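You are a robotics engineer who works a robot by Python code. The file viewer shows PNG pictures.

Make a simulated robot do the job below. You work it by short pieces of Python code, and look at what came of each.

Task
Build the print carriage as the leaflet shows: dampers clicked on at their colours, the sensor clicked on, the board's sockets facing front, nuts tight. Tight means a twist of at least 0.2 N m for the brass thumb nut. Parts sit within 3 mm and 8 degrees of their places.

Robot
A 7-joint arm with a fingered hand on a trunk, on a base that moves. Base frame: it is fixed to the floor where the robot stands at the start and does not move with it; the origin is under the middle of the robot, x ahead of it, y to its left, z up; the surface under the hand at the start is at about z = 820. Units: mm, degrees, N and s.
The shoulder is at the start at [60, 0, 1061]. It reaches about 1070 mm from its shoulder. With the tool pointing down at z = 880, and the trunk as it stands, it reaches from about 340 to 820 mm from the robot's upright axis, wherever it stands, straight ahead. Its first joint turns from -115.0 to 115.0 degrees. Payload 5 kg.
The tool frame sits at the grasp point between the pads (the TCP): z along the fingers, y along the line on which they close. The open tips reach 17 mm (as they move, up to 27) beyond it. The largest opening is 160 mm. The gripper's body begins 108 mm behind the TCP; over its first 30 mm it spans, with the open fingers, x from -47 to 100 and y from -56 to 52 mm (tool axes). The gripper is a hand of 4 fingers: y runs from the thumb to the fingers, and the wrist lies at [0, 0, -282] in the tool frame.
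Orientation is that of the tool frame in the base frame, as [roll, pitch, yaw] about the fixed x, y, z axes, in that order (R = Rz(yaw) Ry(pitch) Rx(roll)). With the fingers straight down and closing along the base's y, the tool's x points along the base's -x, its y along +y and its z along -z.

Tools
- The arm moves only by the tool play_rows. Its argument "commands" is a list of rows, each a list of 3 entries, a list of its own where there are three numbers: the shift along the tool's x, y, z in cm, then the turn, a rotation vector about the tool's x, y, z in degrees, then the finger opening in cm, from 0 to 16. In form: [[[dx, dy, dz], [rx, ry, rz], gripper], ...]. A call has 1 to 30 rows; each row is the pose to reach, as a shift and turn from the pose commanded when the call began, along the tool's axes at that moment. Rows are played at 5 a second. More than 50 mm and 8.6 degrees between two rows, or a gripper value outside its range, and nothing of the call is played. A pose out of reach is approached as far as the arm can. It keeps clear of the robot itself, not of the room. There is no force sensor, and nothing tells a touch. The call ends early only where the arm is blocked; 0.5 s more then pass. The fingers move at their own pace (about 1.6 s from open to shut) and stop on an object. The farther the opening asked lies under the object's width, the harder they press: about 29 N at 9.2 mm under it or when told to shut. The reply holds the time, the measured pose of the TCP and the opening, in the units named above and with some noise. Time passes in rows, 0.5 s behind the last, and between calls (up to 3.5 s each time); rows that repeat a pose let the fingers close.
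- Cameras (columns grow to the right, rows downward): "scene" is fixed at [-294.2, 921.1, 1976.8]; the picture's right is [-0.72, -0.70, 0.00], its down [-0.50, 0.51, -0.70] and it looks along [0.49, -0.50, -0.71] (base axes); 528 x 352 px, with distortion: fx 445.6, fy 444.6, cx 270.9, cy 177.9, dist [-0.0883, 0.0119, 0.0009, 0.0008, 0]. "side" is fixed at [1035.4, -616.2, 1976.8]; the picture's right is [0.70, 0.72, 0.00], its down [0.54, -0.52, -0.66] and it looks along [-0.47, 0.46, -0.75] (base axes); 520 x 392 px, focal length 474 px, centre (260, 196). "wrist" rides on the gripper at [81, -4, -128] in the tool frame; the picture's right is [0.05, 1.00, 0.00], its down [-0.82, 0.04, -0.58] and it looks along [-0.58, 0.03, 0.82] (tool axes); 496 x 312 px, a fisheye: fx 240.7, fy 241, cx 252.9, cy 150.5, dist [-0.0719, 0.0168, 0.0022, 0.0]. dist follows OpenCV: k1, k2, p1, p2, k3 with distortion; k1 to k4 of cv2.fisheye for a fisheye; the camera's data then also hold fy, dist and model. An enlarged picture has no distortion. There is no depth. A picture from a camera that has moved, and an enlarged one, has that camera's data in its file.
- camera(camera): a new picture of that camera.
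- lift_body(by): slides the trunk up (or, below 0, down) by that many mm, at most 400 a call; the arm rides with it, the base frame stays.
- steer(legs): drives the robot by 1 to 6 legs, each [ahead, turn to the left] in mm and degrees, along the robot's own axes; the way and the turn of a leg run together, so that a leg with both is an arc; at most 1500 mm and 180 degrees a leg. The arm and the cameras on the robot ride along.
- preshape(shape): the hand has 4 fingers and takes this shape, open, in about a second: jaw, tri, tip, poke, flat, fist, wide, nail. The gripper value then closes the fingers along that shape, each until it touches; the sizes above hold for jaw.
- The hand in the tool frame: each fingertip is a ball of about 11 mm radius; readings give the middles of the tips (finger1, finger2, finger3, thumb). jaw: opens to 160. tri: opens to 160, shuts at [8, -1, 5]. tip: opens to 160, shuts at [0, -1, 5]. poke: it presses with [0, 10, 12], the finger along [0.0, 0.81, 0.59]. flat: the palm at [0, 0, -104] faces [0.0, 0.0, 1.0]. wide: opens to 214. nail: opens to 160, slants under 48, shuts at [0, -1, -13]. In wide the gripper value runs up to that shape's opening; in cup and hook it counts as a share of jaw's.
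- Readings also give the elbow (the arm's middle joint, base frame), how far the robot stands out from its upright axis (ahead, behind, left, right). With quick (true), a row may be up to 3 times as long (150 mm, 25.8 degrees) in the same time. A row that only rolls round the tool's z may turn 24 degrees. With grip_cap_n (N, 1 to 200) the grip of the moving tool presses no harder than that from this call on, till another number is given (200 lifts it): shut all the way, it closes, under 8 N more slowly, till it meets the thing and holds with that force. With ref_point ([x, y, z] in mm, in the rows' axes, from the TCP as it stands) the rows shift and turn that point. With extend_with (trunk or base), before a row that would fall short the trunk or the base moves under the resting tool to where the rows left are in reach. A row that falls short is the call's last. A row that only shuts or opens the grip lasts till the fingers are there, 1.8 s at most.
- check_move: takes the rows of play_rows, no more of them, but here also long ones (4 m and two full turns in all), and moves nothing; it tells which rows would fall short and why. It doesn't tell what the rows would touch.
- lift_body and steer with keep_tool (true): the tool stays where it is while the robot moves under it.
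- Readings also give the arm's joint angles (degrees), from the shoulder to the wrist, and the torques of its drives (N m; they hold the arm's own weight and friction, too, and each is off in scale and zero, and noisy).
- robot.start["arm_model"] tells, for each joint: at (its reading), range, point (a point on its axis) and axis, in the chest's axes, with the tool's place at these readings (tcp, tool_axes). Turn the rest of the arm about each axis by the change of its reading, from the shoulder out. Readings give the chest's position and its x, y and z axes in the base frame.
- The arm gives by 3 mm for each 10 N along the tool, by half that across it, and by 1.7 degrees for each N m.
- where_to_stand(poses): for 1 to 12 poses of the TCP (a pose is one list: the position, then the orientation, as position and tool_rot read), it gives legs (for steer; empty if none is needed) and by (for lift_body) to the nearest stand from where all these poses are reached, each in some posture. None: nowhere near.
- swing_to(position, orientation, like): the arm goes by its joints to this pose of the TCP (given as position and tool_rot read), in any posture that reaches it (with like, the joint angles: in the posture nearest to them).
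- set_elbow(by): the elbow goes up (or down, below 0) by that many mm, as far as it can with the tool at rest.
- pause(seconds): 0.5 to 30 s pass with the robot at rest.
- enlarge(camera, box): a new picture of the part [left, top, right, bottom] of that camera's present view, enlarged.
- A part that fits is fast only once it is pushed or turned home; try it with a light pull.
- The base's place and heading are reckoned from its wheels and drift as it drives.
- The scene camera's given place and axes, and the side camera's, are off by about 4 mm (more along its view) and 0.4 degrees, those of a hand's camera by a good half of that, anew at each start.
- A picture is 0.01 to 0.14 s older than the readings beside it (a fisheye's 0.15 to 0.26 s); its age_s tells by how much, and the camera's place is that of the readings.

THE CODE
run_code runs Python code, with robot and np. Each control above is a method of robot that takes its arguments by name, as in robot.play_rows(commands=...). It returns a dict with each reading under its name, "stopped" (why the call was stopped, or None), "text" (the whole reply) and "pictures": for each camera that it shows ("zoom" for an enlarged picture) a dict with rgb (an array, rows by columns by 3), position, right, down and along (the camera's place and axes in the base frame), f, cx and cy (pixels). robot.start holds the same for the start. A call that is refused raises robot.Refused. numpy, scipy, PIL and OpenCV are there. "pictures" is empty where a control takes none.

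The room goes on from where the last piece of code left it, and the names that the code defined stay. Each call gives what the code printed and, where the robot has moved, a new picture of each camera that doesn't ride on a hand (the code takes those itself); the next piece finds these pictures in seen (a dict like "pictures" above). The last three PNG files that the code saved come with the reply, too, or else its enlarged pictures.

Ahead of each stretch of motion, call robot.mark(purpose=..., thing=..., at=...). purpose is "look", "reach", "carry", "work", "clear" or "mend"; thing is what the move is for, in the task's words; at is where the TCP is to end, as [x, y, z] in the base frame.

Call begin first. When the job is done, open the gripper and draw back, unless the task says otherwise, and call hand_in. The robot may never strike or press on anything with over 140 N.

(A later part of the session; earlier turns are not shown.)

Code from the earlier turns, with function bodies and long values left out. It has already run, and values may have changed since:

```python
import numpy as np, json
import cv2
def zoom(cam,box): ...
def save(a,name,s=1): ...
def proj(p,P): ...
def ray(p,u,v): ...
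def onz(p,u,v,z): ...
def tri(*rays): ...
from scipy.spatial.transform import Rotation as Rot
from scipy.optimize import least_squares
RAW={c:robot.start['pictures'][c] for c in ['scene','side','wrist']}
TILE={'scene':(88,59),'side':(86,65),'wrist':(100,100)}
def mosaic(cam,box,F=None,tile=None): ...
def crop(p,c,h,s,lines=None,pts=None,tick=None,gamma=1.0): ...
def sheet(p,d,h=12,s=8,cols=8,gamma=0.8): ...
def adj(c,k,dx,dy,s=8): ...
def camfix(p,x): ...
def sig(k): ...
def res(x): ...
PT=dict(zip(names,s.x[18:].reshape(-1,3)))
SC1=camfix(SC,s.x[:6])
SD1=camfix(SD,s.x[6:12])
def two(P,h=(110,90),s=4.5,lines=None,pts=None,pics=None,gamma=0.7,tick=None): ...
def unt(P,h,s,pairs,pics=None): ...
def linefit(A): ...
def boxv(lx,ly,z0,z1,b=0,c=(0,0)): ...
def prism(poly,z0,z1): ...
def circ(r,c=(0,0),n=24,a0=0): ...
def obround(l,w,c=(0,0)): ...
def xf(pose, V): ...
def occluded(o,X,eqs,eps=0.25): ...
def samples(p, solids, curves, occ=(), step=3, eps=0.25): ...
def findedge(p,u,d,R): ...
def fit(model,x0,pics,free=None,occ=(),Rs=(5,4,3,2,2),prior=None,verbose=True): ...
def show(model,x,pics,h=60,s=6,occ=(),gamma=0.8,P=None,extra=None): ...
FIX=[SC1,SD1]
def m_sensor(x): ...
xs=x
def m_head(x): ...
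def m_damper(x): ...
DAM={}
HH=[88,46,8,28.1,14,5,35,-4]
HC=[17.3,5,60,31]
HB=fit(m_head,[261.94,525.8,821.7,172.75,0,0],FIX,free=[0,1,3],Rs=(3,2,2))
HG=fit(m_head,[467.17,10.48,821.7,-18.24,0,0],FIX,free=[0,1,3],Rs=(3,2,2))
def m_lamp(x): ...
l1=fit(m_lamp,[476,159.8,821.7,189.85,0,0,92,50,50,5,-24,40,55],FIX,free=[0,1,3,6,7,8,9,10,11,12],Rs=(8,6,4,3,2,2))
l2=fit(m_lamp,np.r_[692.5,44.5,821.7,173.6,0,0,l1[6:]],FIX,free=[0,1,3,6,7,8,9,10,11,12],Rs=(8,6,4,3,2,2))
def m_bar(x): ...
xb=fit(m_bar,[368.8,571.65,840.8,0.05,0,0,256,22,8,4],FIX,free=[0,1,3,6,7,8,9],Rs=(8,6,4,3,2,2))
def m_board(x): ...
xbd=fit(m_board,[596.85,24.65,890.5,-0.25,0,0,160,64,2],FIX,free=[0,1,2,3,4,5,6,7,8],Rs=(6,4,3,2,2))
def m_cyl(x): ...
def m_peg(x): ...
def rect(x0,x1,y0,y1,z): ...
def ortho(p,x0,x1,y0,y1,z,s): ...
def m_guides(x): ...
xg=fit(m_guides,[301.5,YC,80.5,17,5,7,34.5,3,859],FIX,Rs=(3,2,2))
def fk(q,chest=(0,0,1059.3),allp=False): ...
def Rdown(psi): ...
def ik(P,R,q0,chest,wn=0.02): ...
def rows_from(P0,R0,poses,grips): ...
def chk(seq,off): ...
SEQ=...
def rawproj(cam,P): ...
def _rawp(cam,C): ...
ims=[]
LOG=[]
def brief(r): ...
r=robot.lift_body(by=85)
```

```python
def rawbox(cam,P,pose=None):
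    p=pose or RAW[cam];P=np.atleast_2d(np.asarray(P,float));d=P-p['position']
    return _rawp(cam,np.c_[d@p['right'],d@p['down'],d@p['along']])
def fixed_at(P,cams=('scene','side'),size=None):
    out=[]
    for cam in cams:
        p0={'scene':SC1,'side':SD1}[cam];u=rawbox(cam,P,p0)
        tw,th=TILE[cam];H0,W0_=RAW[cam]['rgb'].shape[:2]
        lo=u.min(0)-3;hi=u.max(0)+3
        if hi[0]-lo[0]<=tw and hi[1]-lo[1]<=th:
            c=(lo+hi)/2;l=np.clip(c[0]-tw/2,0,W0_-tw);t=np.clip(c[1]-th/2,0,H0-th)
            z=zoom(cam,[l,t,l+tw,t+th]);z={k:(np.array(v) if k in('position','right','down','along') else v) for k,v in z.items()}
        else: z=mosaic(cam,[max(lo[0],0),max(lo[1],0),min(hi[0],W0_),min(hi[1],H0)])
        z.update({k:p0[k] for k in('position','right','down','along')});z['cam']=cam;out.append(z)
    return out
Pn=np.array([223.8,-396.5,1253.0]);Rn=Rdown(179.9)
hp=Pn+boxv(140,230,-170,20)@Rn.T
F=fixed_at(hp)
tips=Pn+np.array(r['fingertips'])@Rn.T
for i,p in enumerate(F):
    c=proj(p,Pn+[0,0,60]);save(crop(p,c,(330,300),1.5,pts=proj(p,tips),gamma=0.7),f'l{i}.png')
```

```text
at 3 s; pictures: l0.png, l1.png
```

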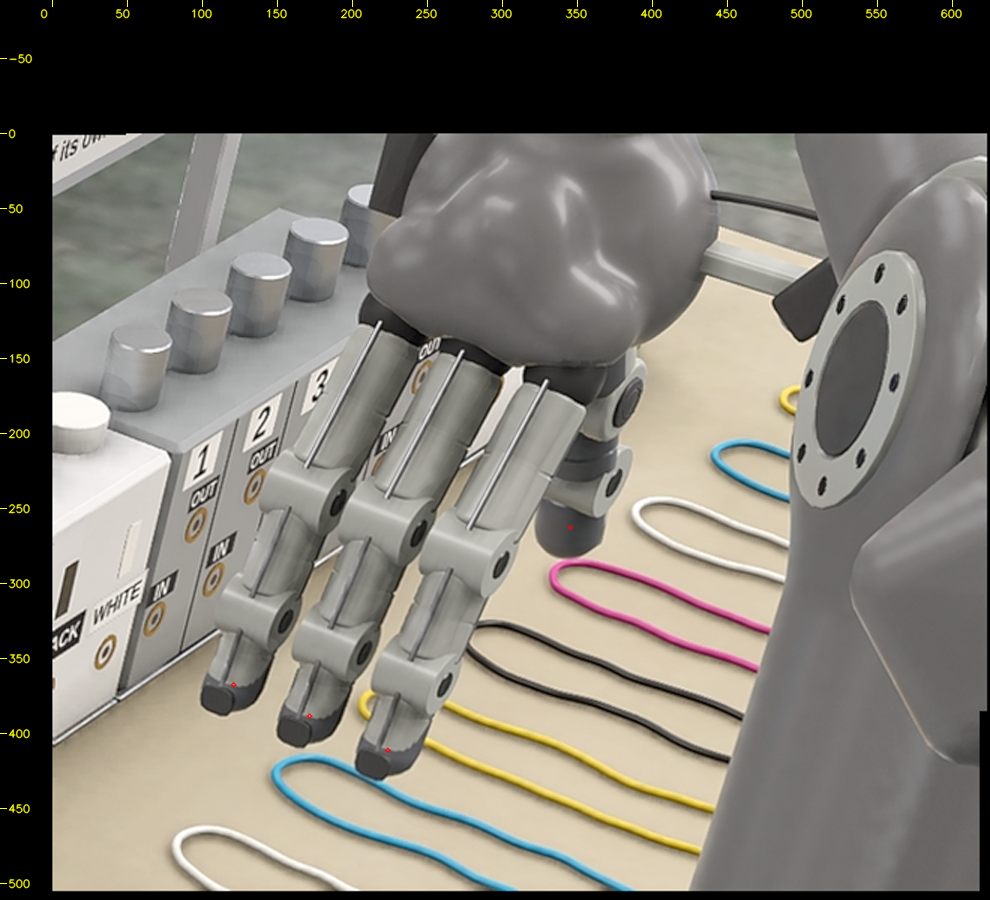

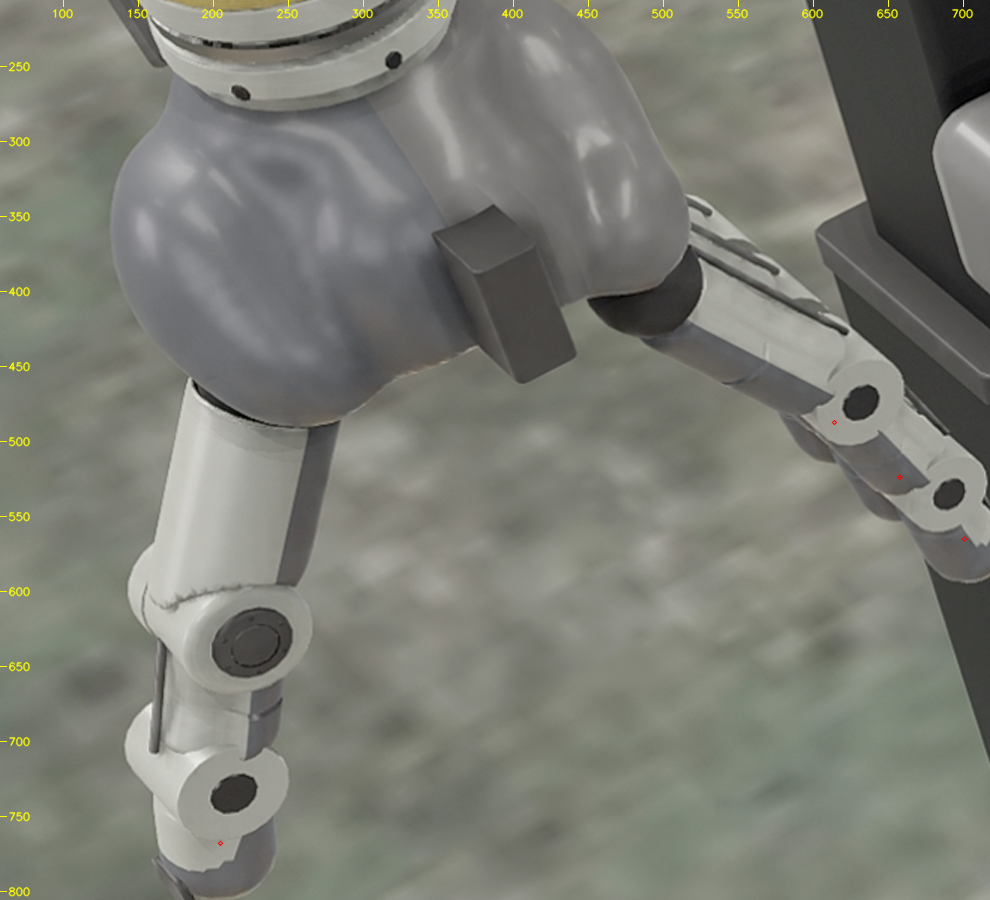

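```python
ST=dict(P=np.array([223.8,-396.5,1253.0]),psi=179.9,tilt=np.zeros(2),g=160.)   # commanded state, own frame M
def RM(psi,tilt=(0,0)): return Rot.from_rotvec(np.radians([tilt[0],tilt[1],0])).as_matrix()@Rdown(psi)
def plan(wps,v=225,w=41,ease=0.5,s0=None):
    # wps: dicts P, psi, g, tilt, r (blend radius), v (speed on the leg that ends here)
    s0=s0 or ST
    K=[np.r_[s0['P'],s0['psi'],s0['tilt'],s0['g'],v]];rad=[0]
    for q in wps:
        k=K[-1].copy()
        if 'P' in q:k[:3]=q['P']
        if 'psi' in q:k[3]=q['psi']
        if 'tilt' in q:k[4:6]=q['tilt']
        if 'g' in q:k[6]=q['g']
        k[7]=q.get('v',v);K.append(k);rad.append(q.get('r',0))
    K=np.array(K);ln=lambda a,b:max(np.linalg.norm(a[:3]-b[:3]),abs(a[3]-b[3]),1e-3)
    D=[K[0].copy()];D[0][7]=K[1][7]
    def line(a,b,vv):
        for t in np.linspace(0,1,60)[1:]: x=a+(b-a)*t;x[7]=vv;D.append(x)
    cur=K[0]
    for i in range(1,len(K)):
        if i<len(K)-1 and rad[i]>0:
            r1=rad[i] if np.isscalar(rad[i]) else rad[i][0];r2=rad[i] if np.isscalar(rad[i]) else rad[i][1]
            a=K[i]+(cur-K[i])*min(1,r1/ln(K[i],cur));b=K[i]+(K[i+1]-K[i])*min(0.5 if (i+1<len(K)-1 and rad[i+1]) else 1,r2/ln(K[i],K[i+1]))
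            line(cur,a,K[i][7])
            for t in np.linspace(0,1,60)[1:]:
                x=(1-t)**2*a+2*t*(1-t)*K[i]+t*t*b;x[7]=K[i][7]*(1-t)+K[i+1][7]*t;D.append(x)
            cur=b
        else: line(cur,K[i],K[i][7]);cur=K[i]
    D=np.array(D);d=np.diff(D,axis=0)
    dt=np.maximum.reduce([np.linalg.norm(d[:,:3],axis=1)/D[1:,7],np.linalg.norm(d[:,3:6],axis=1)/w,abs(d[:,6])/95,np.full(len(d),1e-6)])
    tau=np.r_[0,np.cumsum(dt)];T=tau[-1];e=min(ease,T)
    n=max(1,int(np.ceil((T+e)/0.2)));t=np.arange(1,n+1)/n*(T+e)
    s=np.where(t<e,t*t/(2*max(e,1e-9)),np.where(t>T,T-(T+e-t)**2/(2*max(e,1e-9)),t-e/2))
    return np.stack([np.interp(s,tau,D[:,j]) for j in range(7)],1)
def torows(X,s0=None):
    s0=s0 or ST
    return rows_from(s0['P'],RM(s0['psi'],s0['tilt']),[(x[:3],RM(x[3],x[4:6])) for x in X],X[:,6])
def play(X,quiet=False,**kw):
    global last
    X=np.atleast_2d(X)
    for i in range(0,len(X),30):
        Y=X[i:i+30];r=robot.play_rows(commands=torows(Y),**kw);last=r
        x=Y[-1];ST.update(P=x[:3].copy(),psi=x[3],tilt=x[4:6].copy(),g=x[6])
        LOG.append((dict(ST),{k:v for k,v in r.items() if k!='pictures'}))
        if r['stopped']: print('STOPPED',r['text']);raise RuntimeError('stopped')
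    if not quiet: rep(r,len(X))
    return r
def rep(r,n=0):
    Rm=Rot.from_euler('xyz',r['tool_rot'],degrees=True).as_matrix()
    e=np.degrees(Rot.from_matrix(Rm@RM(ST['psi'],ST['tilt']).T).as_rotvec())
    print(f"rows {n} t {r['clock']} cmd {ST['P'].round(1)} psi {ST['psi']:.1f} g {ST['g']:.1f} | read-cmd {(np.array(r['position'])-ST['P']).round(1)} rot {e.round(2)} grip {r['grip_width']}")
    print('  tips',r['fingertips'],'\n  q',r['joint angles'],'tau',r['joint torques'],'cz',r['chest position'][2])
def check(X):
    t=robot.check_move(commands=torows(X[np.unique(np.linspace(0,len(X)-1,min(30,len(X))).round().astype(int))]))['text'].split('\n')[0];print(len(X),t);return t.startswith('every')
X=plan([dict(P=[467.3,10.4,1010],psi=71.75,g=76,r=110),dict(P=[467.3,10.4,905],v=160)])
if check(X):
    robot.mark(purpose='reach',thing='grey print head',at=[467,10,905])
    r=play(X);print(r['text'])
```

```text
19 every row is in reach
rows 19 t 7.5 cmd [467.3  10.4 905. ] psi 71.8 g 76.0 | read-cmd [-0.1  0.4  0.1] rot [0.06 0.19 0.05] grip 75.3
  tips [[29.7, 48.2, 6.8], [-0.4, 48.3, 6.8], [-29.8, 47.7, 6.9], [0.2, -50.0, 4.4]] 
  q [24.7, 36.2, 32.6, 106.4, -40.4, 52.8, 26.1] tau [0.64, -24.48, 4.33, -8.11, 0.04, -0.13, -0.12] cz 1146.7
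clock: 7.5
position: [467.2, 10.8, 905.1]
tool_rot: [-179.8, 0.0, 71.8]
grip_width: 75.3
shape: jaw
fingertips: [[29.7, 48.2, 6.8], [-0.4, 48.3, 6.8], [-29.8, 47.7, 6.9], [0.2, -50.0, 4.4]]
joint angles: [24.7, 36.2, 32.6, 106.4, -40.4, 52.8, 26.1]
joint torques: [0.64, -24.48, 4.33, -8.11, 0.04, -0.13, -0.12]
elbow: [180.3, -86.1, 1437.8]
joints allow a turn about the tool's z of: [260.0, -210.0]
trunk travel left (down, up): [-755.0, 235.0]
robot x, y, heading: [-122.5, -1.1, -0.3]
stands out: [684.0, 302.0, 345.0, 345.0]
chest position: [-120.4, 0.8, 1146.7]
chest axes: [[1.0, -0.0015, -0.0002], [0.0015, 1.0, 0.0], [0.0002, 0.0, 1.0]]
at 7 s; pictures: scene, side
```

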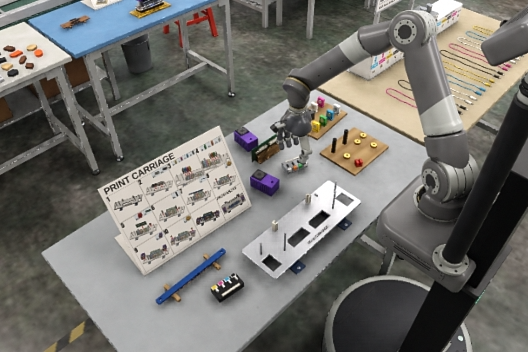

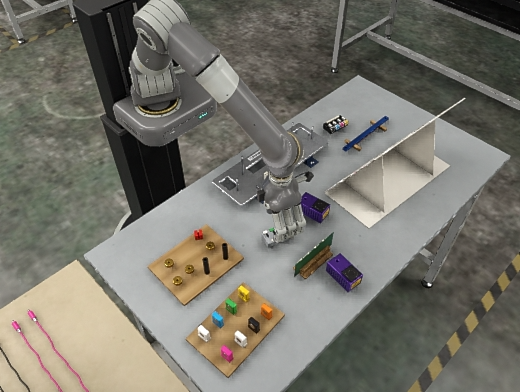

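```python
w=robot.camera(camera='wrist')['pictures']['wrist'];print({k:v for k,v in w.items() if k!='rgb'})
save(w['rgb'],'l0.png',2.5)
Pn=ST['P'];Rn=RM(ST['psi'])
F=fixed_at(Pn+boxv(100,130,-60,70)@Rn.T)
tips=Pn+np.array(last['fingertips'])@Rn.T
def ballsil(p,C,r):
    d=C-p['position'];d=d/np.linalg.norm(d);a=np.cross(d,[0,0,1.]);a/=np.linalg.norm(a);b=np.cross(d,a);t=np.linspace(0,2*np.pi,40)[:,None]
    return C+r*(a*np.cos(t)+b*np.sin(t))
for i,p in enumerate(F):
    save(crop(p,proj(p,Pn+[0,0,-10]),(170,140),3.5,lines=[proj(p,ballsil(p,t,rr)) for t,rr in zip(tips,(11,11,11,13))],gamma=0.7),f'l{i+1}.png')
```

```text
{'position': array([ 488.8,   88.3, 1032.6]), 'right': array([ 0.9646, -0.2634, -0.0037]), 'down': array([-0.2129, -0.788 ,  0.5777]), 'along': array([-0.1551, -0.5565, -0.8163]), 'f': 240.7, 'cx': 252.9, 'cy': 150.5, 'fy': 241.0, 'dist': array([-0.0719,  0.0168,  0.0022,  0.    ]), 'model': 'fisheye', 'age_s': 0.175}
at 7 s; pictures: l0.png, l1.png, l2.png
```

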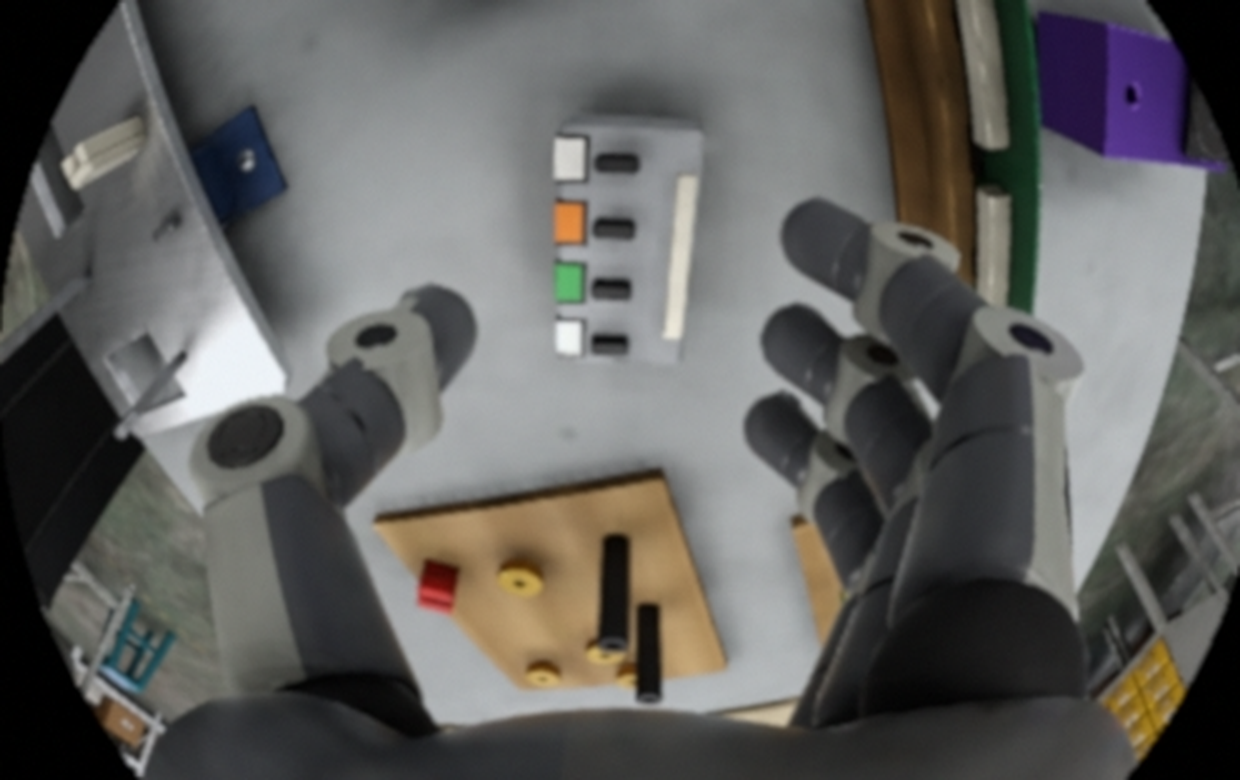

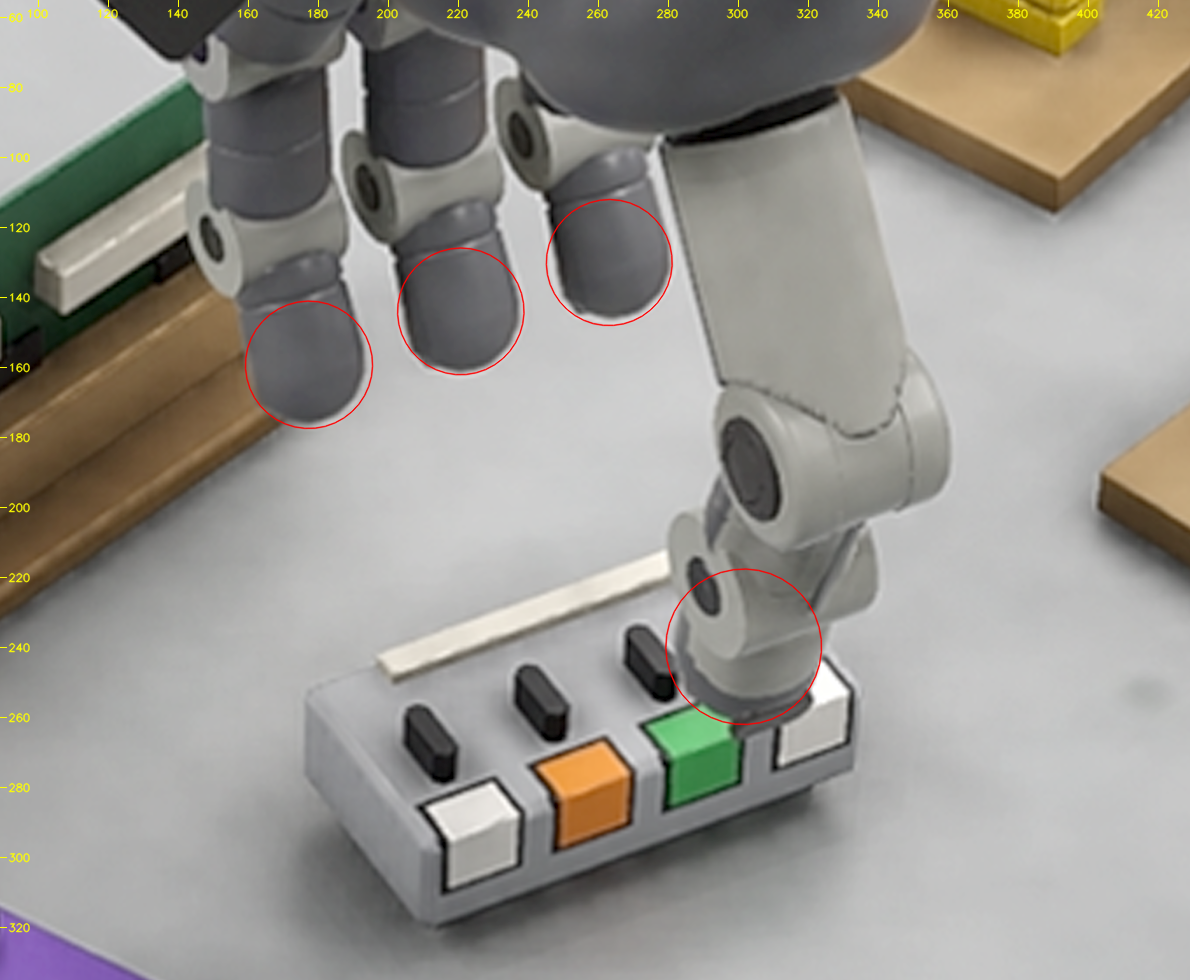

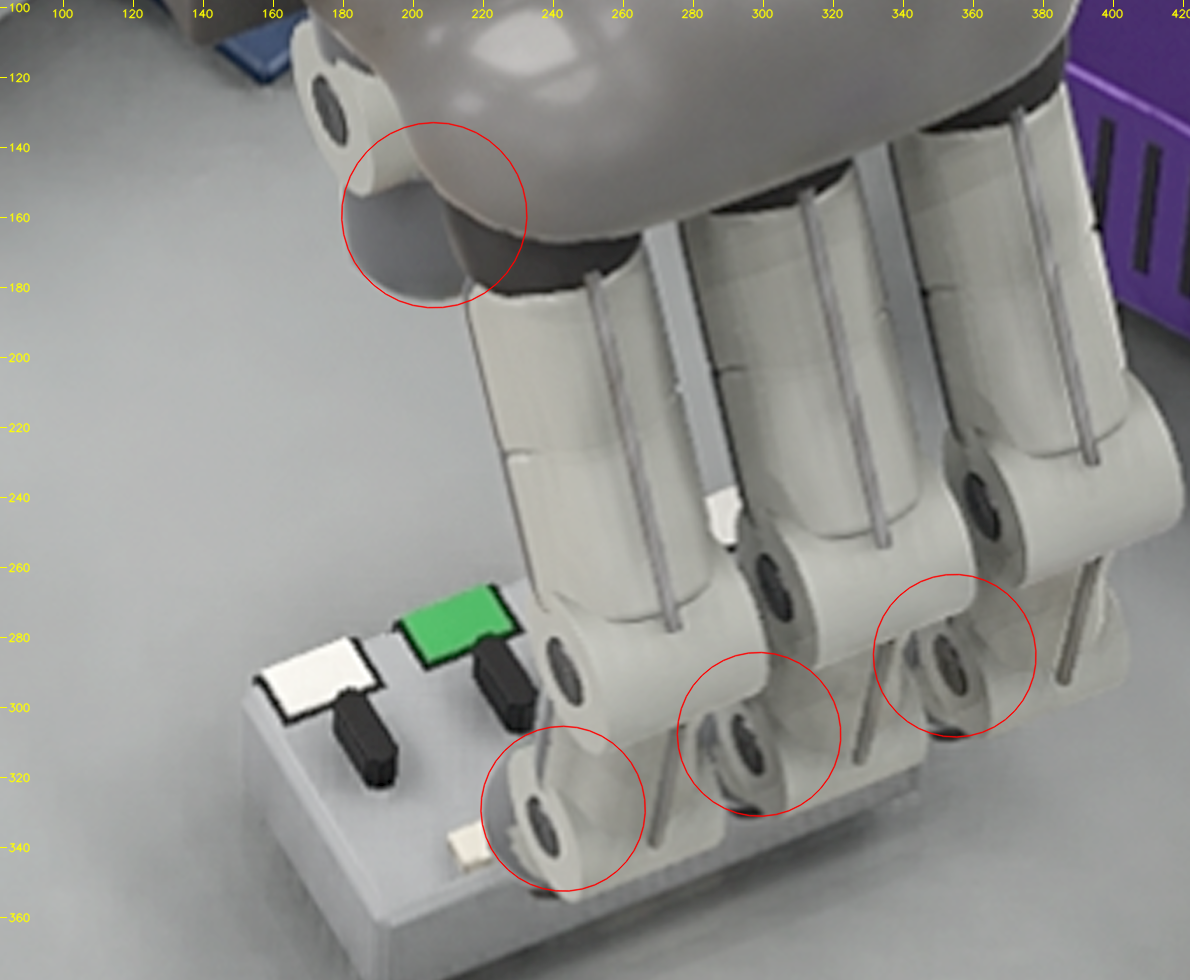

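```python
ZP=858.9
def P6(p): return np.r_[p,np.zeros(6-len(p))].astype(float)
def m_spacer(x): return [xf(x[:6],prism(circ(7.85),0,65.5))],[]
def m_nut(x): return [xf(x[:6],prism(circ(12.6,n=12),-8.6,0))],[]
def closed(poly,z): poly=np.asarray(poly,float);return np.c_[np.vstack([poly,poly[:1]]),np.full(len(poly)+1,z)]
OBJ={'headG':(m_head,HG),'headB':(m_head,HB),'sensor':(m_sensor,xs[:6].copy()),'lamp1':(m_lamp,l1[:6].copy()),'lamp2':(m_lamp,l2[:6].copy()),'bar':(m_bar,xb[:6].copy()),'board':(m_board,xbd[:6].copy()),
 'sp1':(m_spacer,P6([416.3,-151.9,830])),'sp2':(m_spacer,P6([416.05,-221.85,830]))}
for k in DAM: OBJ['d'+k]=(m_damper,DAM[k].copy())
for k in 'ABCD': OBJ['nut'+k]=(m_nut,P6(np.r_[PT['nut'+k][:2],844.3]))
STUD={'LL':(265.45,385.45,914.6),'LB':(225.45,325.4,942.6),'RB':(225.55,93.4,942.6),'RL':(265.5,33.4,914.6)}
def m_stud(x): return [np.vstack([np.c_[circ(x[3],x[:2],12),np.full(12,x[2]-1.0)],np.c_[circ(x[3]-1,x[:2],12),np.full(12,x[2])],np.c_[circ(x[3],x[:2],12),np.full(12,x[2]-9.)]])],[]
for k,v in STUD.items(): fit(m_stud,list(v)+[3],FIX,Rs=(3,2,2))
def static_map():
    S=list(m_guides(xg)[0])+m_peg([301.5,87.4,ZP,0,0,0,14,5,7])[0]
    for v in STUD.values(): S.append(prism(circ(2.6,v[:2],12),ZP,v[2]-0.5))
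    S.append(prism([PT[k][:2] for k in('nt1','nt2','nt3','nt4')],821.7,829.7))
    S.append(prism([PT[k][:2] for k in('dt1','dt2','dt3')]+[(PT['dt1']+PT['dt3']-PT['dt2'])[:2]],821.7,829.7))
    C=[closed(LAB,ZP+0.2)]
    return S,C
def m_label(x): return [],[closed([(x[0],x[2]),(x[1],x[2]),(x[1],x[3]),(x[0],x[3])],x[4])]
xl=fit(m_label,[182.6,196.6,154.4,264.4,859.2],FIX,Rs=(3,2,2));LAB=[(xl[0],xl[2]),(xl[1],xl[2]),(xl[1],xl[3]),(xl[0],xl[3])]
def world_map(skip=()):
    S,C=static_map()
    for k,(m,x) in OBJ.items():
        if k in skip: continue
        a,b=m(x);S+=a;C+=b
    return S,C
def sph(C,r): 
    i=np.arange(40)+.5;ph=np.arccos(1-2*i/40);th=np.pi*(1+5**.5)*i
    return np.array(C)+r*np.c_[np.cos(th)*np.sin(ph),np.sin(th)*np.sin(ph),np.cos(ph)]
def hand_solids(P,R,tips,pad=2.5):
    S=[]
    for i,t in enumerate(np.array(tips,float)):
        sg=1 if i<3 else -1;r=(11 if i<3 else 13)+pad
        base=np.array([[30,0,-30,0][i],sg*36,-108.]);d=t-base;L=np.linalg.norm(d);n=np.array([0,d[2],-d[1]])/np.hypot(d[1],d[2])*sg
        bow=np.sqrt(max(65.**2-(L/2)**2,0))*0.85
        k1=base+d*0.5+n*bow;k2=base+d*0.8+n*bow*0.6
        S+=[np.vstack([sph(base,r+6),sph(k1,r+5)]),np.vstack([sph(k1,r+5),sph(k2,r+4)]),np.vstack([sph(k2,r+2),sph(t,r)])]
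    S.append(boxv(100,112,-170,-100,8))
    return [P+V@R.T for V in S]
# nominal mount
w0=RAW['wrist'];Rw=np.stack([w['right'],w['down'],w['along']],1);Rr=Rot.from_euler('xyz',last['tool_rot'],degrees=True).as_matrix()
MR=Rot.from_matrix([Rdown(180).T@np.stack([w0['right'],w0['down'],w0['along']],1),RM(71.75).T@Rw]).mean().as_matrix();MT=np.array([81,-4,-128.])
print(MR.round(4))
def campose(P,R): Rc_=R@MR;return dict(position=P+R@MT,right=Rc_[:,0],down=Rc_[:,1],along=Rc_[:,2])
def wzoom(box,pose):
    z=zoom('wrist',box);z=dict(z);z.update(pose);z['cam']='wrist';z['k']=1.5;z['sm']=4.0;return z
def wrist_tiles(boxes,P=None,R=None):
    pose=campose(ST['P'] if P is None else P,RM(ST['psi'],ST['tilt']) if R is None else R)
    return [wzoom(b,pose) for b in boxes]
def movecam(p,x):
    q=camfix(p,x);return q
def fitcam(pics,S,C,occ=(),Rs=(8,6,4,3,2,2),prior=(3,3,3,.5,.5,.5),verbose=True):
    x=np.zeros(6);VV=np.vstack(list(S)+list(C));pre=[]
    for p in pics:
        al=np.array(p['along']);o=p['position'];H,W=p['rgb'].shape[:2]
        def vis(V):
            if ((V-o)@al).min()<15: return False
            u=proj(p,V);return u[:,0].max()>0 and u[:,1].max()>0 and u[:,0].min()<W and u[:,1].min()<H
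        S2=[V for V in S if vis(V)];C2=[V for V in C if vis(V)]
        if not S2 and not C2: continue
        ia,ib,tt,u,d=samples(p,S2,C2,occ,step=6);V2=np.vstack(S2+C2)
        if len(u): pre.append((p,V2[ia]*(1-tt)+V2[ib]*tt,d))
    for R in Rs:
        D=[]
        for p,X,d in pre:
            q,n,w_=findedge(p,proj(camfix(p,x),X),d,R*p['k']);D.append((p,X,q,n,w_))
        def r(y,split=False):
            o=[((proj(camfix(p,y),X)-q)*n).sum(1)*w_/p['k'] for p,X,q,n,w_ in D]
            return o if split else np.concatenate(o+[y/np.array(prior)*0.5])
        s=least_squares(r,x,loss='cauchy',f_scale=0.25*R);x=s.x
    if verbose: print('cam',x.round(2),'n',[int((d[4]>.3).sum()) for d in D],'mad',[round(float(np.median(abs(o[d[4]>.3]))),2) for o,d in zip(r(x,True),D) if (d[4]>.3).any()])
    for p in pics: p.update(camfix(p,x))
    return x,[(p,X,d) for p,X,d in pre]
def showpre(pre,cols=3,s=1.0):
    ims=[]
    for p,X,d in pre:
        u=proj(p,X);H,W=p['rgb'].shape[:2]
        a=crop(p,(W/2,H/2),(W/2,H/2),s,lines=[(np.array([a-b,a+b]),(0,255,0)) for a,b in zip(u,d)],tick=0,gamma=0.8);ims.append(cv2.resize(a,(int(496*s),int(496*s))))
    while len(ims)%cols: ims.append(np.zeros_like(ims[0]))
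    return np.vstack([np.hstack(ims[i:i+cols]) for i in range(0,len(ims),cols)])
WT=wrist_tiles([[195,40,310,155],[145,180,300,295],[15,25,115,125],[350,0,470,120]])
occ=hand_solids(ST['P'],RM(ST['psi']),last['fingertips'])
S,C=world_map()
x,pre=fitcam(WT,S,C,occ,Rs=(14,10,8,6,4,3,2,2))
save(showpre(pre,2,1.5),'l0.png')
```

```text
fit [265.25 385.55 914.22   3.12] n [18, 19] mad [0.24, 0.73]
fit [225.29 325.45 942.47   3.03] n [18, 20] mad [0.12, 0.5]
fit [225.63  92.89 942.28   2.9 ] n [18, 18] mad [0.26, 0.33]
fit [265.49  33.44 913.69   3.12] n [18, 18] mad [0.34, 0.8]
fit [182.31 196.39 154.33 264.42 859.23] n [137, 123] mad [0.05, 0.07]
[[ 0.0516 -0.815  -0.5772]
 [ 0.9987  0.0429  0.0286]
 [ 0.0014 -0.5779  0.8161]]
cam [ 2.8   0.22 -0.25 -0.31  0.17 -0.04] n [341, 86, 251, 258] mad [0.44, 1.41, 0.33, 0.47]
at 7 s; pictures: l0.png
```

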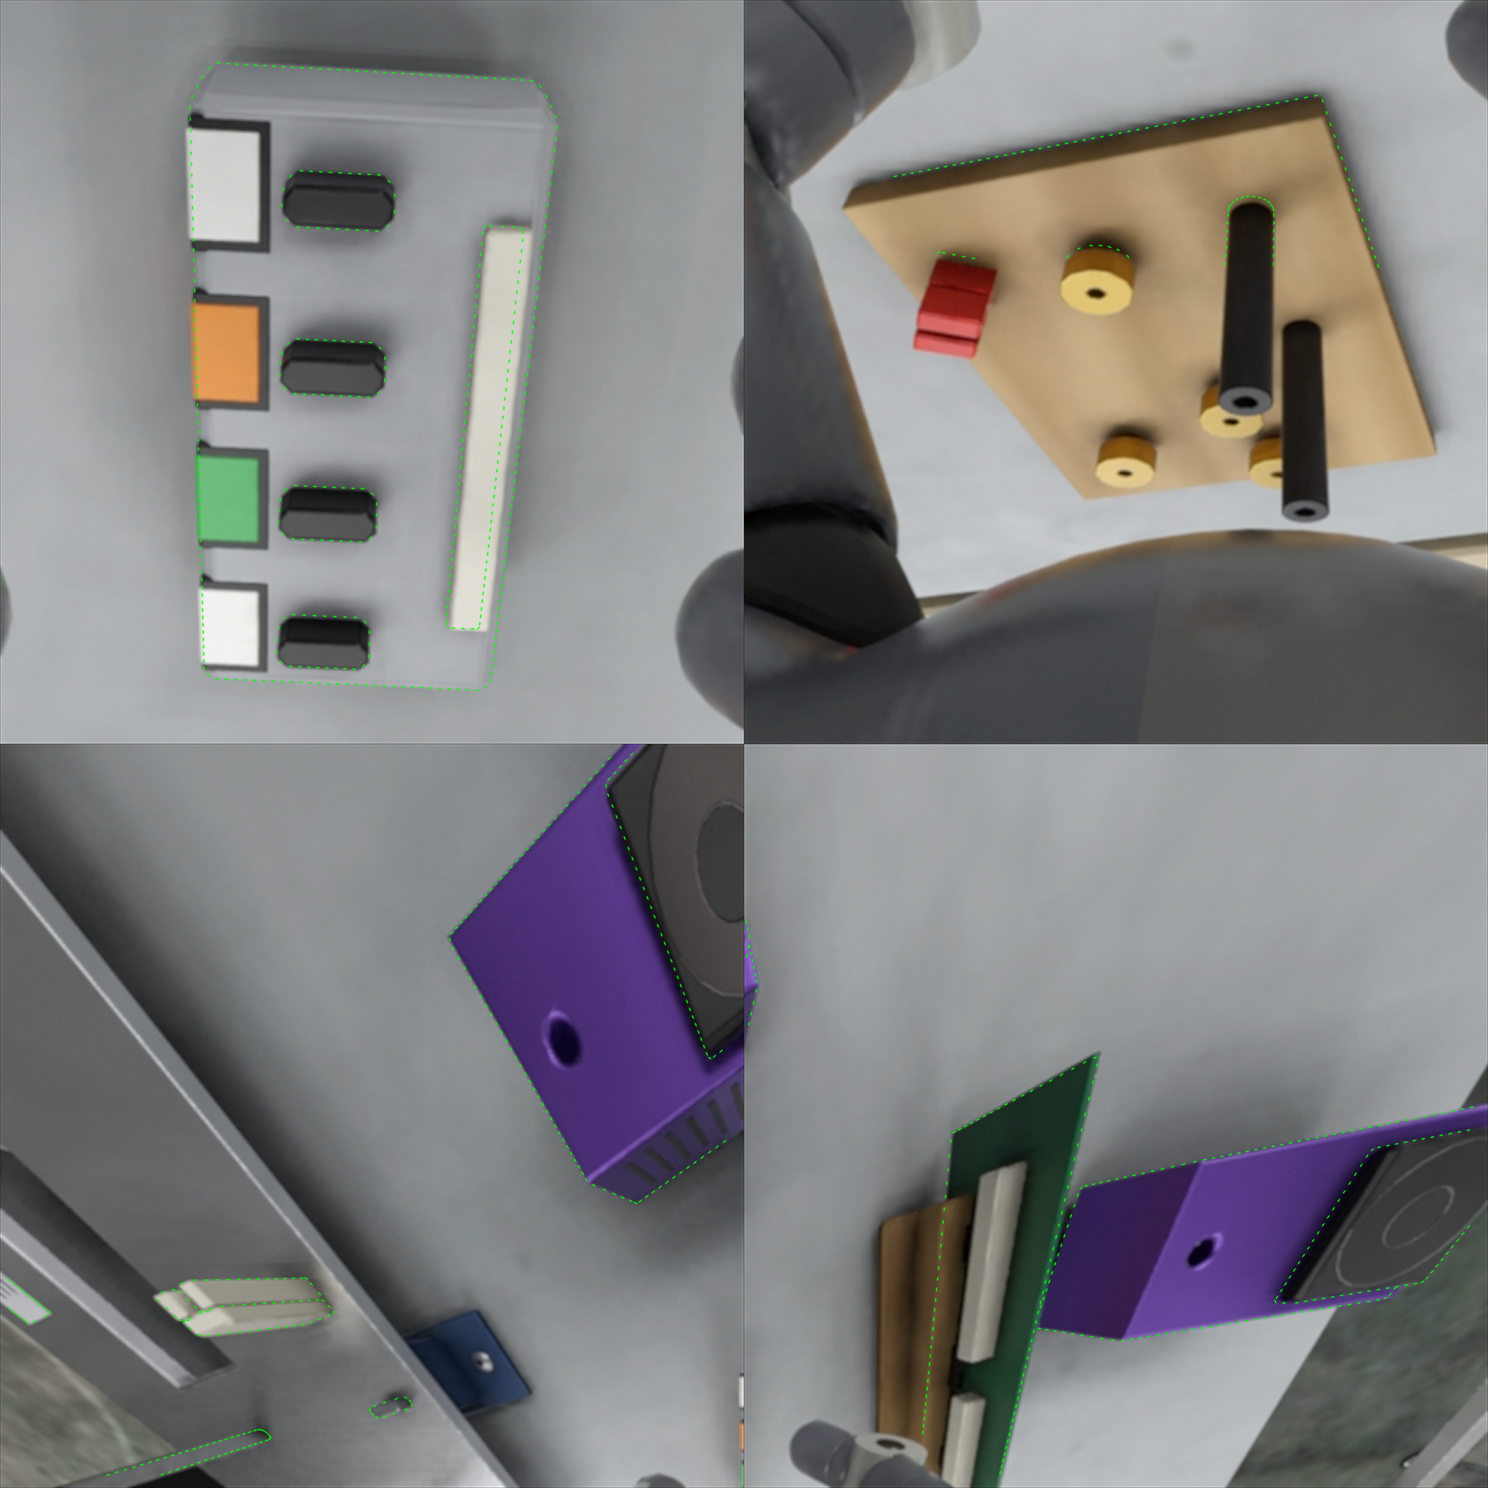

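```python
def hand_solids(P,R,tips,pad=2.5):
    S=[]
    for i,t in enumerate(np.array(tips,float)):
        sg=1 if i<3 else -1;r=(10 if i<3 else 12)+pad
        base=np.array([[30,0,-30,0][i],sg*36,-108.]);d=t-base;L=np.linalg.norm(d);n=np.array([0,d[2],-d[1]])/np.hypot(d[1],d[2])*sg
        bow=np.sqrt(max(66.**2-(L/2)**2,0))*0.9
        k1=base+d*0.52+n*bow;k2=base+d*0.83+n*bow*0.55
        S+=[np.vstack([sph(base,r+6),sph(k1,r+5)]),np.vstack([sph(k1,r+5),sph(k2,r+4)]),np.vstack([sph(k2,r+2),sph(t,r)])]
    S.append(boxv(92,112,-170,-113,3))
    return [P+V@R.T for V in S]
def m_head(x):
    l,w,z0,z1,pl,pw,pz,px=x[6:14] if len(x)>6 else HH
    S=[xf(x[:6],boxv(w,l,z0,z1,1.3))]+[xf(x[:6],prism(obround(pl,pw,(px,y)),z1,pz)) for y in(-33,-11,11,33)]
    cx_,cw,cl,cz=x[14:18] if len(x)>14 else HC
    S.append(xf(x[:6],boxv(cw,cl,z1,cz,0.3,c=(cx_,0))))
    pa,pb=x[18:20] if len(x)>18 else HP
    C=[xf(x[:6],[(-w/2+1,y-pb,z1+.2),(pa,y-pb,z1+.2),(pa,y+pb,z1+.2),(-w/2+1,y+pb,z1+.2)]) for y in(-33,-11,11,33)]
    return S,C
HP=[-13.2,8.1]
xx=fit(m_head,np.r_[HG,HH,HC,HP],FIX+[WT[0]],free=[0,1,3]+list(range(6,20)),Rs=(4,3,2,2))
save(show(m_head,xx,FIX+[WT[0]],(130,140),2.2),'l0.png')
HH=list(xx[6:14]);HC=list(xx[14:18]);HP=list(xx[18:20]);HG=xx[:6].copy()
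HB=fit(m_head,HB,FIX,free=[0,1,3],Rs=(3,2,2))
OBJ['headG']=(m_head,HG);OBJ['headB']=(m_head,HB)
def m_nut(x): return [xf(x[:6],prism(circ(12.6,n=24),-8.6,0))],[xf(x[:6],closed(circ(3.2,n=10),0.02))]
def m_spacer(x): return [xf(x[:6],prism(circ(7.85),0,65.5))],[xf(x[:6],closed(circ(3.6,n=10),65.52))]
for k in 'ABCD': OBJ['nut'+k]=(m_nut,OBJ['nut'+k][1])
for k in('sp1','sp2'): OBJ[k]=(m_spacer,OBJ[k][1])
occ=hand_solids(ST['P'],RM(ST['psi']),last['fingertips'])
x,pre=fitcam(WT,*world_map(),occ,Rs=(6,4,3,2,2))
save(showpre(pre,2,1.2),'l1.png')
CAL=[]
def record(p,tag): CAL.append((tag,ST['P'].copy(),RM(ST['psi'],ST['tilt']),np.array(p['position']),np.stack([p['right'],p['down'],p['along']],1)))
record(WT[0],'hoverG')
_,P_,R_,cp,cR=CAL[-1];MT=R_.T@(cp-P_);MR=R_.T@cR;print(MT)
X=np.vstack([plan([dict(P=[HG[0],HG[1],849.3],psi=HG[3]+90,g=60,v=110)])])
X=np.vstack([X,np.r_[X[-1,:6],36]])
r=play(X)
```

```text
fit [467.09  10.43 821.7  -18.18   0.     0.    88.04  46.49   6.82  28.01  13.84   4.79  35.1   -3.65  18.55   5.58  58.6   31.1  -12.5    8.18] n [300, 403, 646] mad [0.52, 0.19, 0.14]
fit [262.54 525.7  821.7  172.76   0.     0.  ] n [433, 314] mad [0.32, 0.45]
cam [-0.21 -1.45 -0.06  0.4  -0.05 -0.02] n [478, 446, 249, 250] mad [0.17, 0.32, 0.45, 0.56]
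[  80.64595707   -1.14900656 -127.69509242]
rows 7 t 10.0 cmd [467.1  10.4 849.3] psi 71.8 g 36.0 | read-cmd [-1.   0.5 -1.1] rot [ 0.06  0.19 -0.02] grip 43.3
  tips [[30.0, 32.0, 6.2], [-0.7, 31.8, 5.6], [-30.3, 30.1, 6.3], [0.0, -31.9, 2.7]] 
  q [21.9, 41.5, 29.0, 106.8, -42.0, 46.0, 30.8] tau [0.23, -25.78, 4.37, -7.84, 0.02, -0.07, -0.12] cz 1146.7
at 10 s; pictures: scene, side, l0.png, l1.png
```

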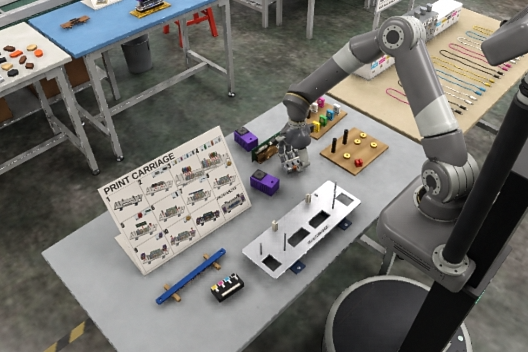

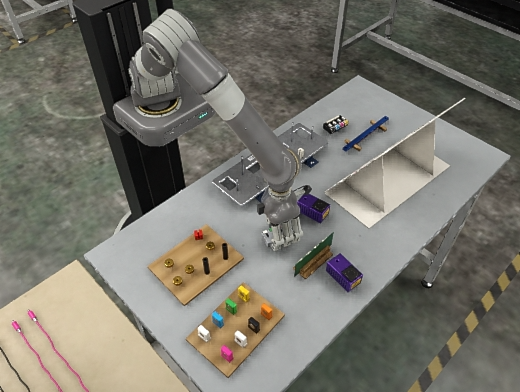

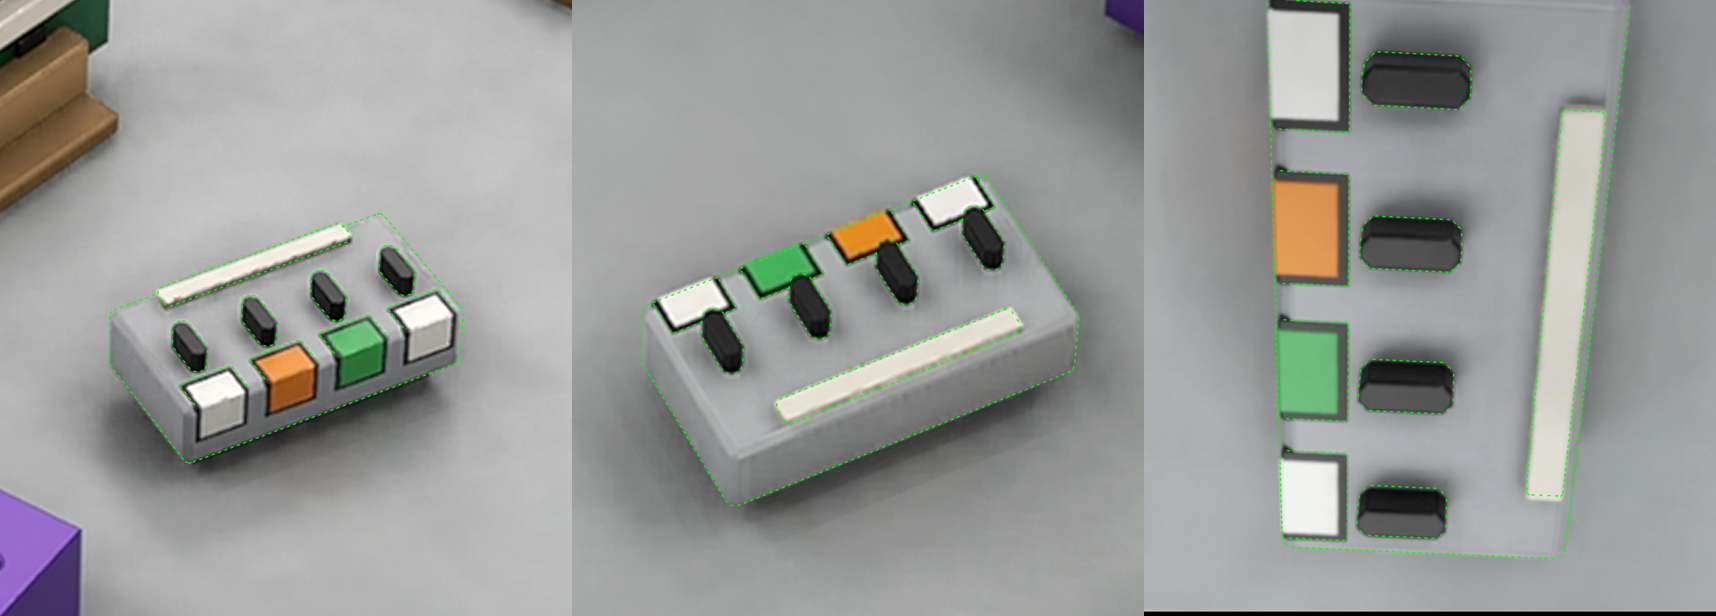

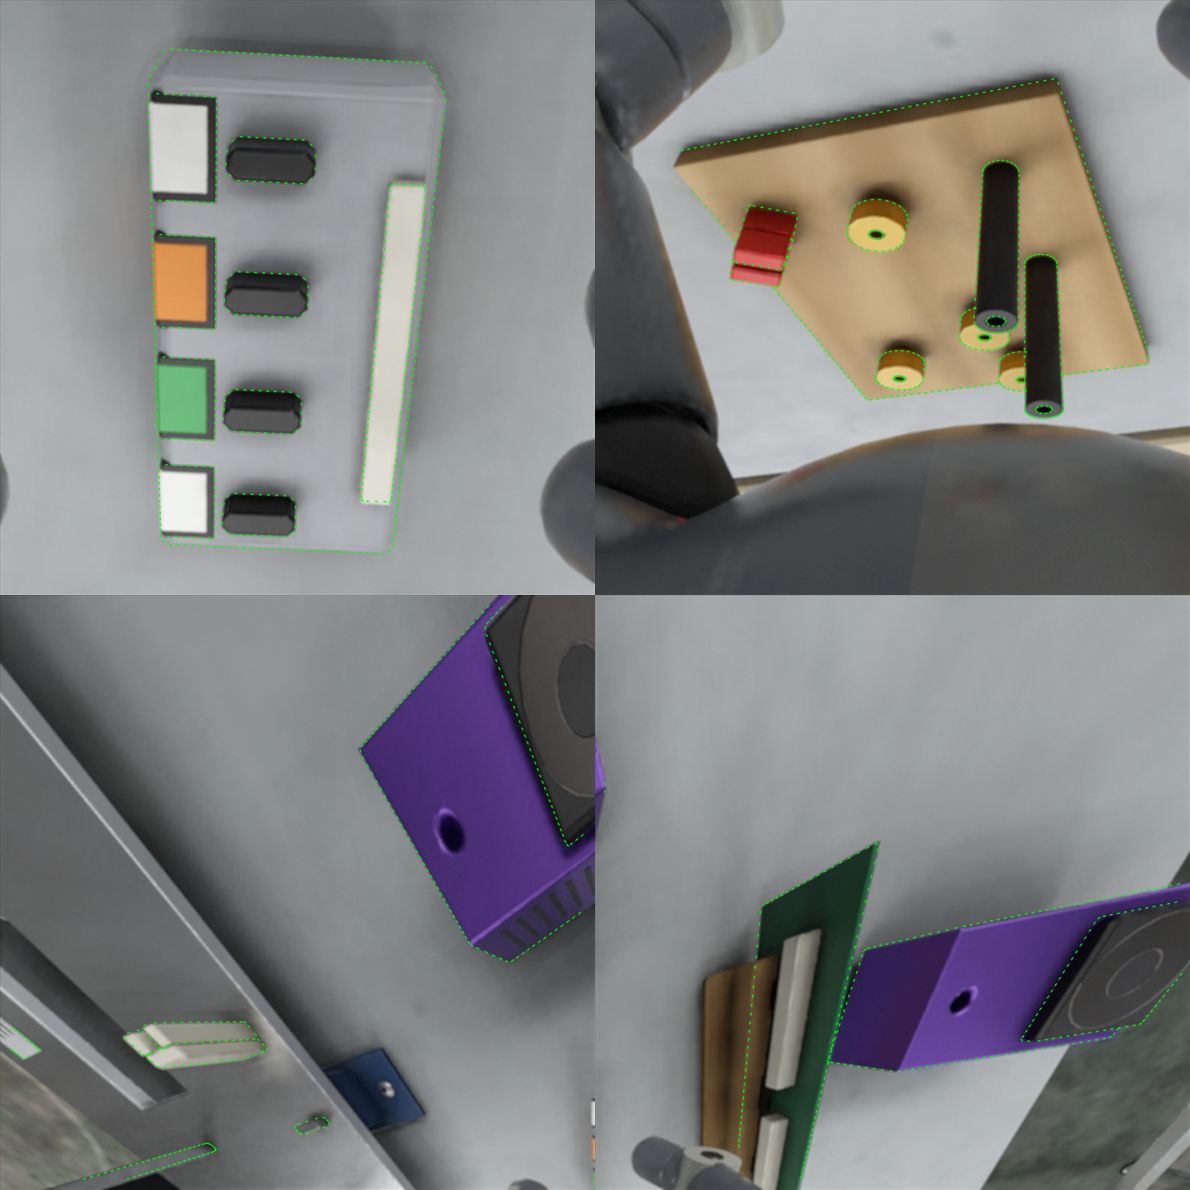

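```python
def wbox(Pts,pose=None,mn=84):
    pose=pose or campose(ST['P'],RM(ST['psi'],ST['tilt']))
    u=rawbox('wrist',Pts,pose);lo=u.min(0)-6;hi=u.max(0)+6;c=(lo+hi)/2;h=min(max((hi-lo).max(),mn),300)/2
    c=np.clip(c,[h,h],[496-h,312-h]);return [c[0]-h,c[1]-h,c[0]+h,c[1]+h]
def verts(m,x): S,C=m(x);return np.vstack(list(S)+list(C))
def tool(): return ST['P'].copy(),RM(ST['psi'],ST['tilt'])
def Rof(x): return Rot.from_rotvec(np.radians([x[4],x[5],0])).as_matrix()@Rot.from_euler('z',x[3],degrees=True).as_matrix()
def xof(P,R,yaw0=0):
    z=R[:,2];ax=np.cross([0,0,1.],z);n=np.linalg.norm(ax);rv=ax/n*np.arctan2(n,z[2]) if n>1e-12 else np.zeros(3)
    Rz=Rot.from_rotvec(-rv).as_matrix()@R;yaw=np.degrees(np.arctan2(Rz[1,0],Rz[0,0]));yaw=yaw0+(yaw-yaw0+180)%360-180
    return np.r_[P,yaw,np.degrees(rv[:2])]
HELD={}
def sethold(name,x):
    P,R=tool();HELD.update(name=name,t=R.T@(x[:3]-P),R=R.T@Rof(x),dyaw=x[3]-ST['psi'])
def heldpose():
    P,R=tool();return xof(P+R@HELD['t'],R@HELD['R'],ST['psi']+HELD['dyaw'])
def handocc(pad=2.5): return hand_solids(*tool(),last['fingertips'],pad)
WT=wrist_tiles([wbox(verts(m_head,HG)),[145,180,300,295],[10,45,110,145],[370,20,480,130]])
x,pre=fitcam(WT,*world_map(skip=['headG']),handocc(),Rs=(6,4,3,2,2));record(WT[0],'gripG')
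F=fixed_at(verts(m_head,HG))
xh=fit(m_head,HG,[WT[0]]+F,occ=handocc(),Rs=(8,6,4,3,2,2))
save(show(m_head,xh,[WT[0]]+F,(165,165),1.8,occ=handocc()),'l0.png')
```

```text
cam [ 0.29 -0.15  0.14  0.07  0.1  -0.11] n [176, 196, 179] mad [0.3, 0.27, 0.22]
fit [466.2   10.85 821.89 -18.33   0.68   1.58] n [631, 180, 102] mad [0.15, 0.23, 0.26]
at 10 s; pictures: l0.png
```

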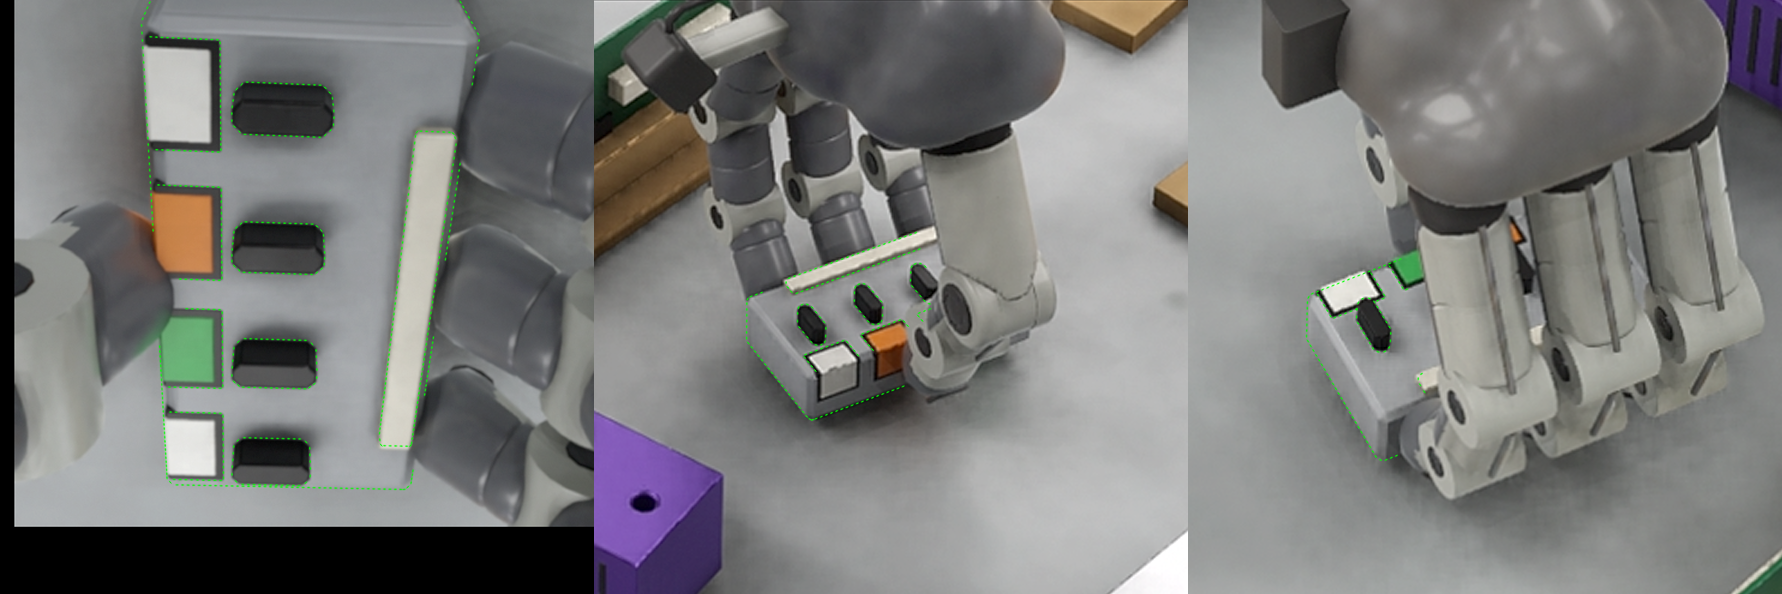

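```python
def toolview(p,xp,y0=-110,y1=110,z0=-130,z1=30,s=4,gamma=0.7):
    P,R=tool();ys=np.arange(y0,y1,1/s)+.5/s;zs=np.arange(z0,z1,1/s)+.5/s
    Zg,Yg=np.meshgrid(zs,ys,indexing='ij');G=np.stack([np.full_like(Yg,xp),Yg,Zg],-1)@R.T+P
    u=(proj(p,G)-.5).astype(np.float32);a=cv2.remap(p['rgb'],u[...,0],u[...,1],cv2.INTER_CUBIC);a=np.ascontiguousarray((255*(a/255.)**gamma).astype(np.uint8))
    for y in range(y0,y1,10):
        cv2.putText(a,str(y),(int((y-y0)*s)-8,12),0,0.35,(255,255,0),1,cv2.LINE_AA)
        for z in range(z0,z1,10): cv2.circle(a,(int((y-y0)*s),int((z-z0)*s)),1,(255,0,0),-1)
    for z in range(z0,z1,10): cv2.putText(a,str(z),(2,int((z-z0)*s)+4),0,0.35,(255,255,0),1,cv2.LINE_AA)
    return a
P,R=tool()
F=fixed_at(P+boxv(90,170,-115,20)@R.T)
save(np.hstack([toolview(F[0],14,-90,0,-120,30,5),toolview(F[1],-42,0,90,-120,30,5),toolview(F[0],42,0,90,-120,30,5)]),'l0.png')
```

```text
at 10 s; pictures: l0.png
```

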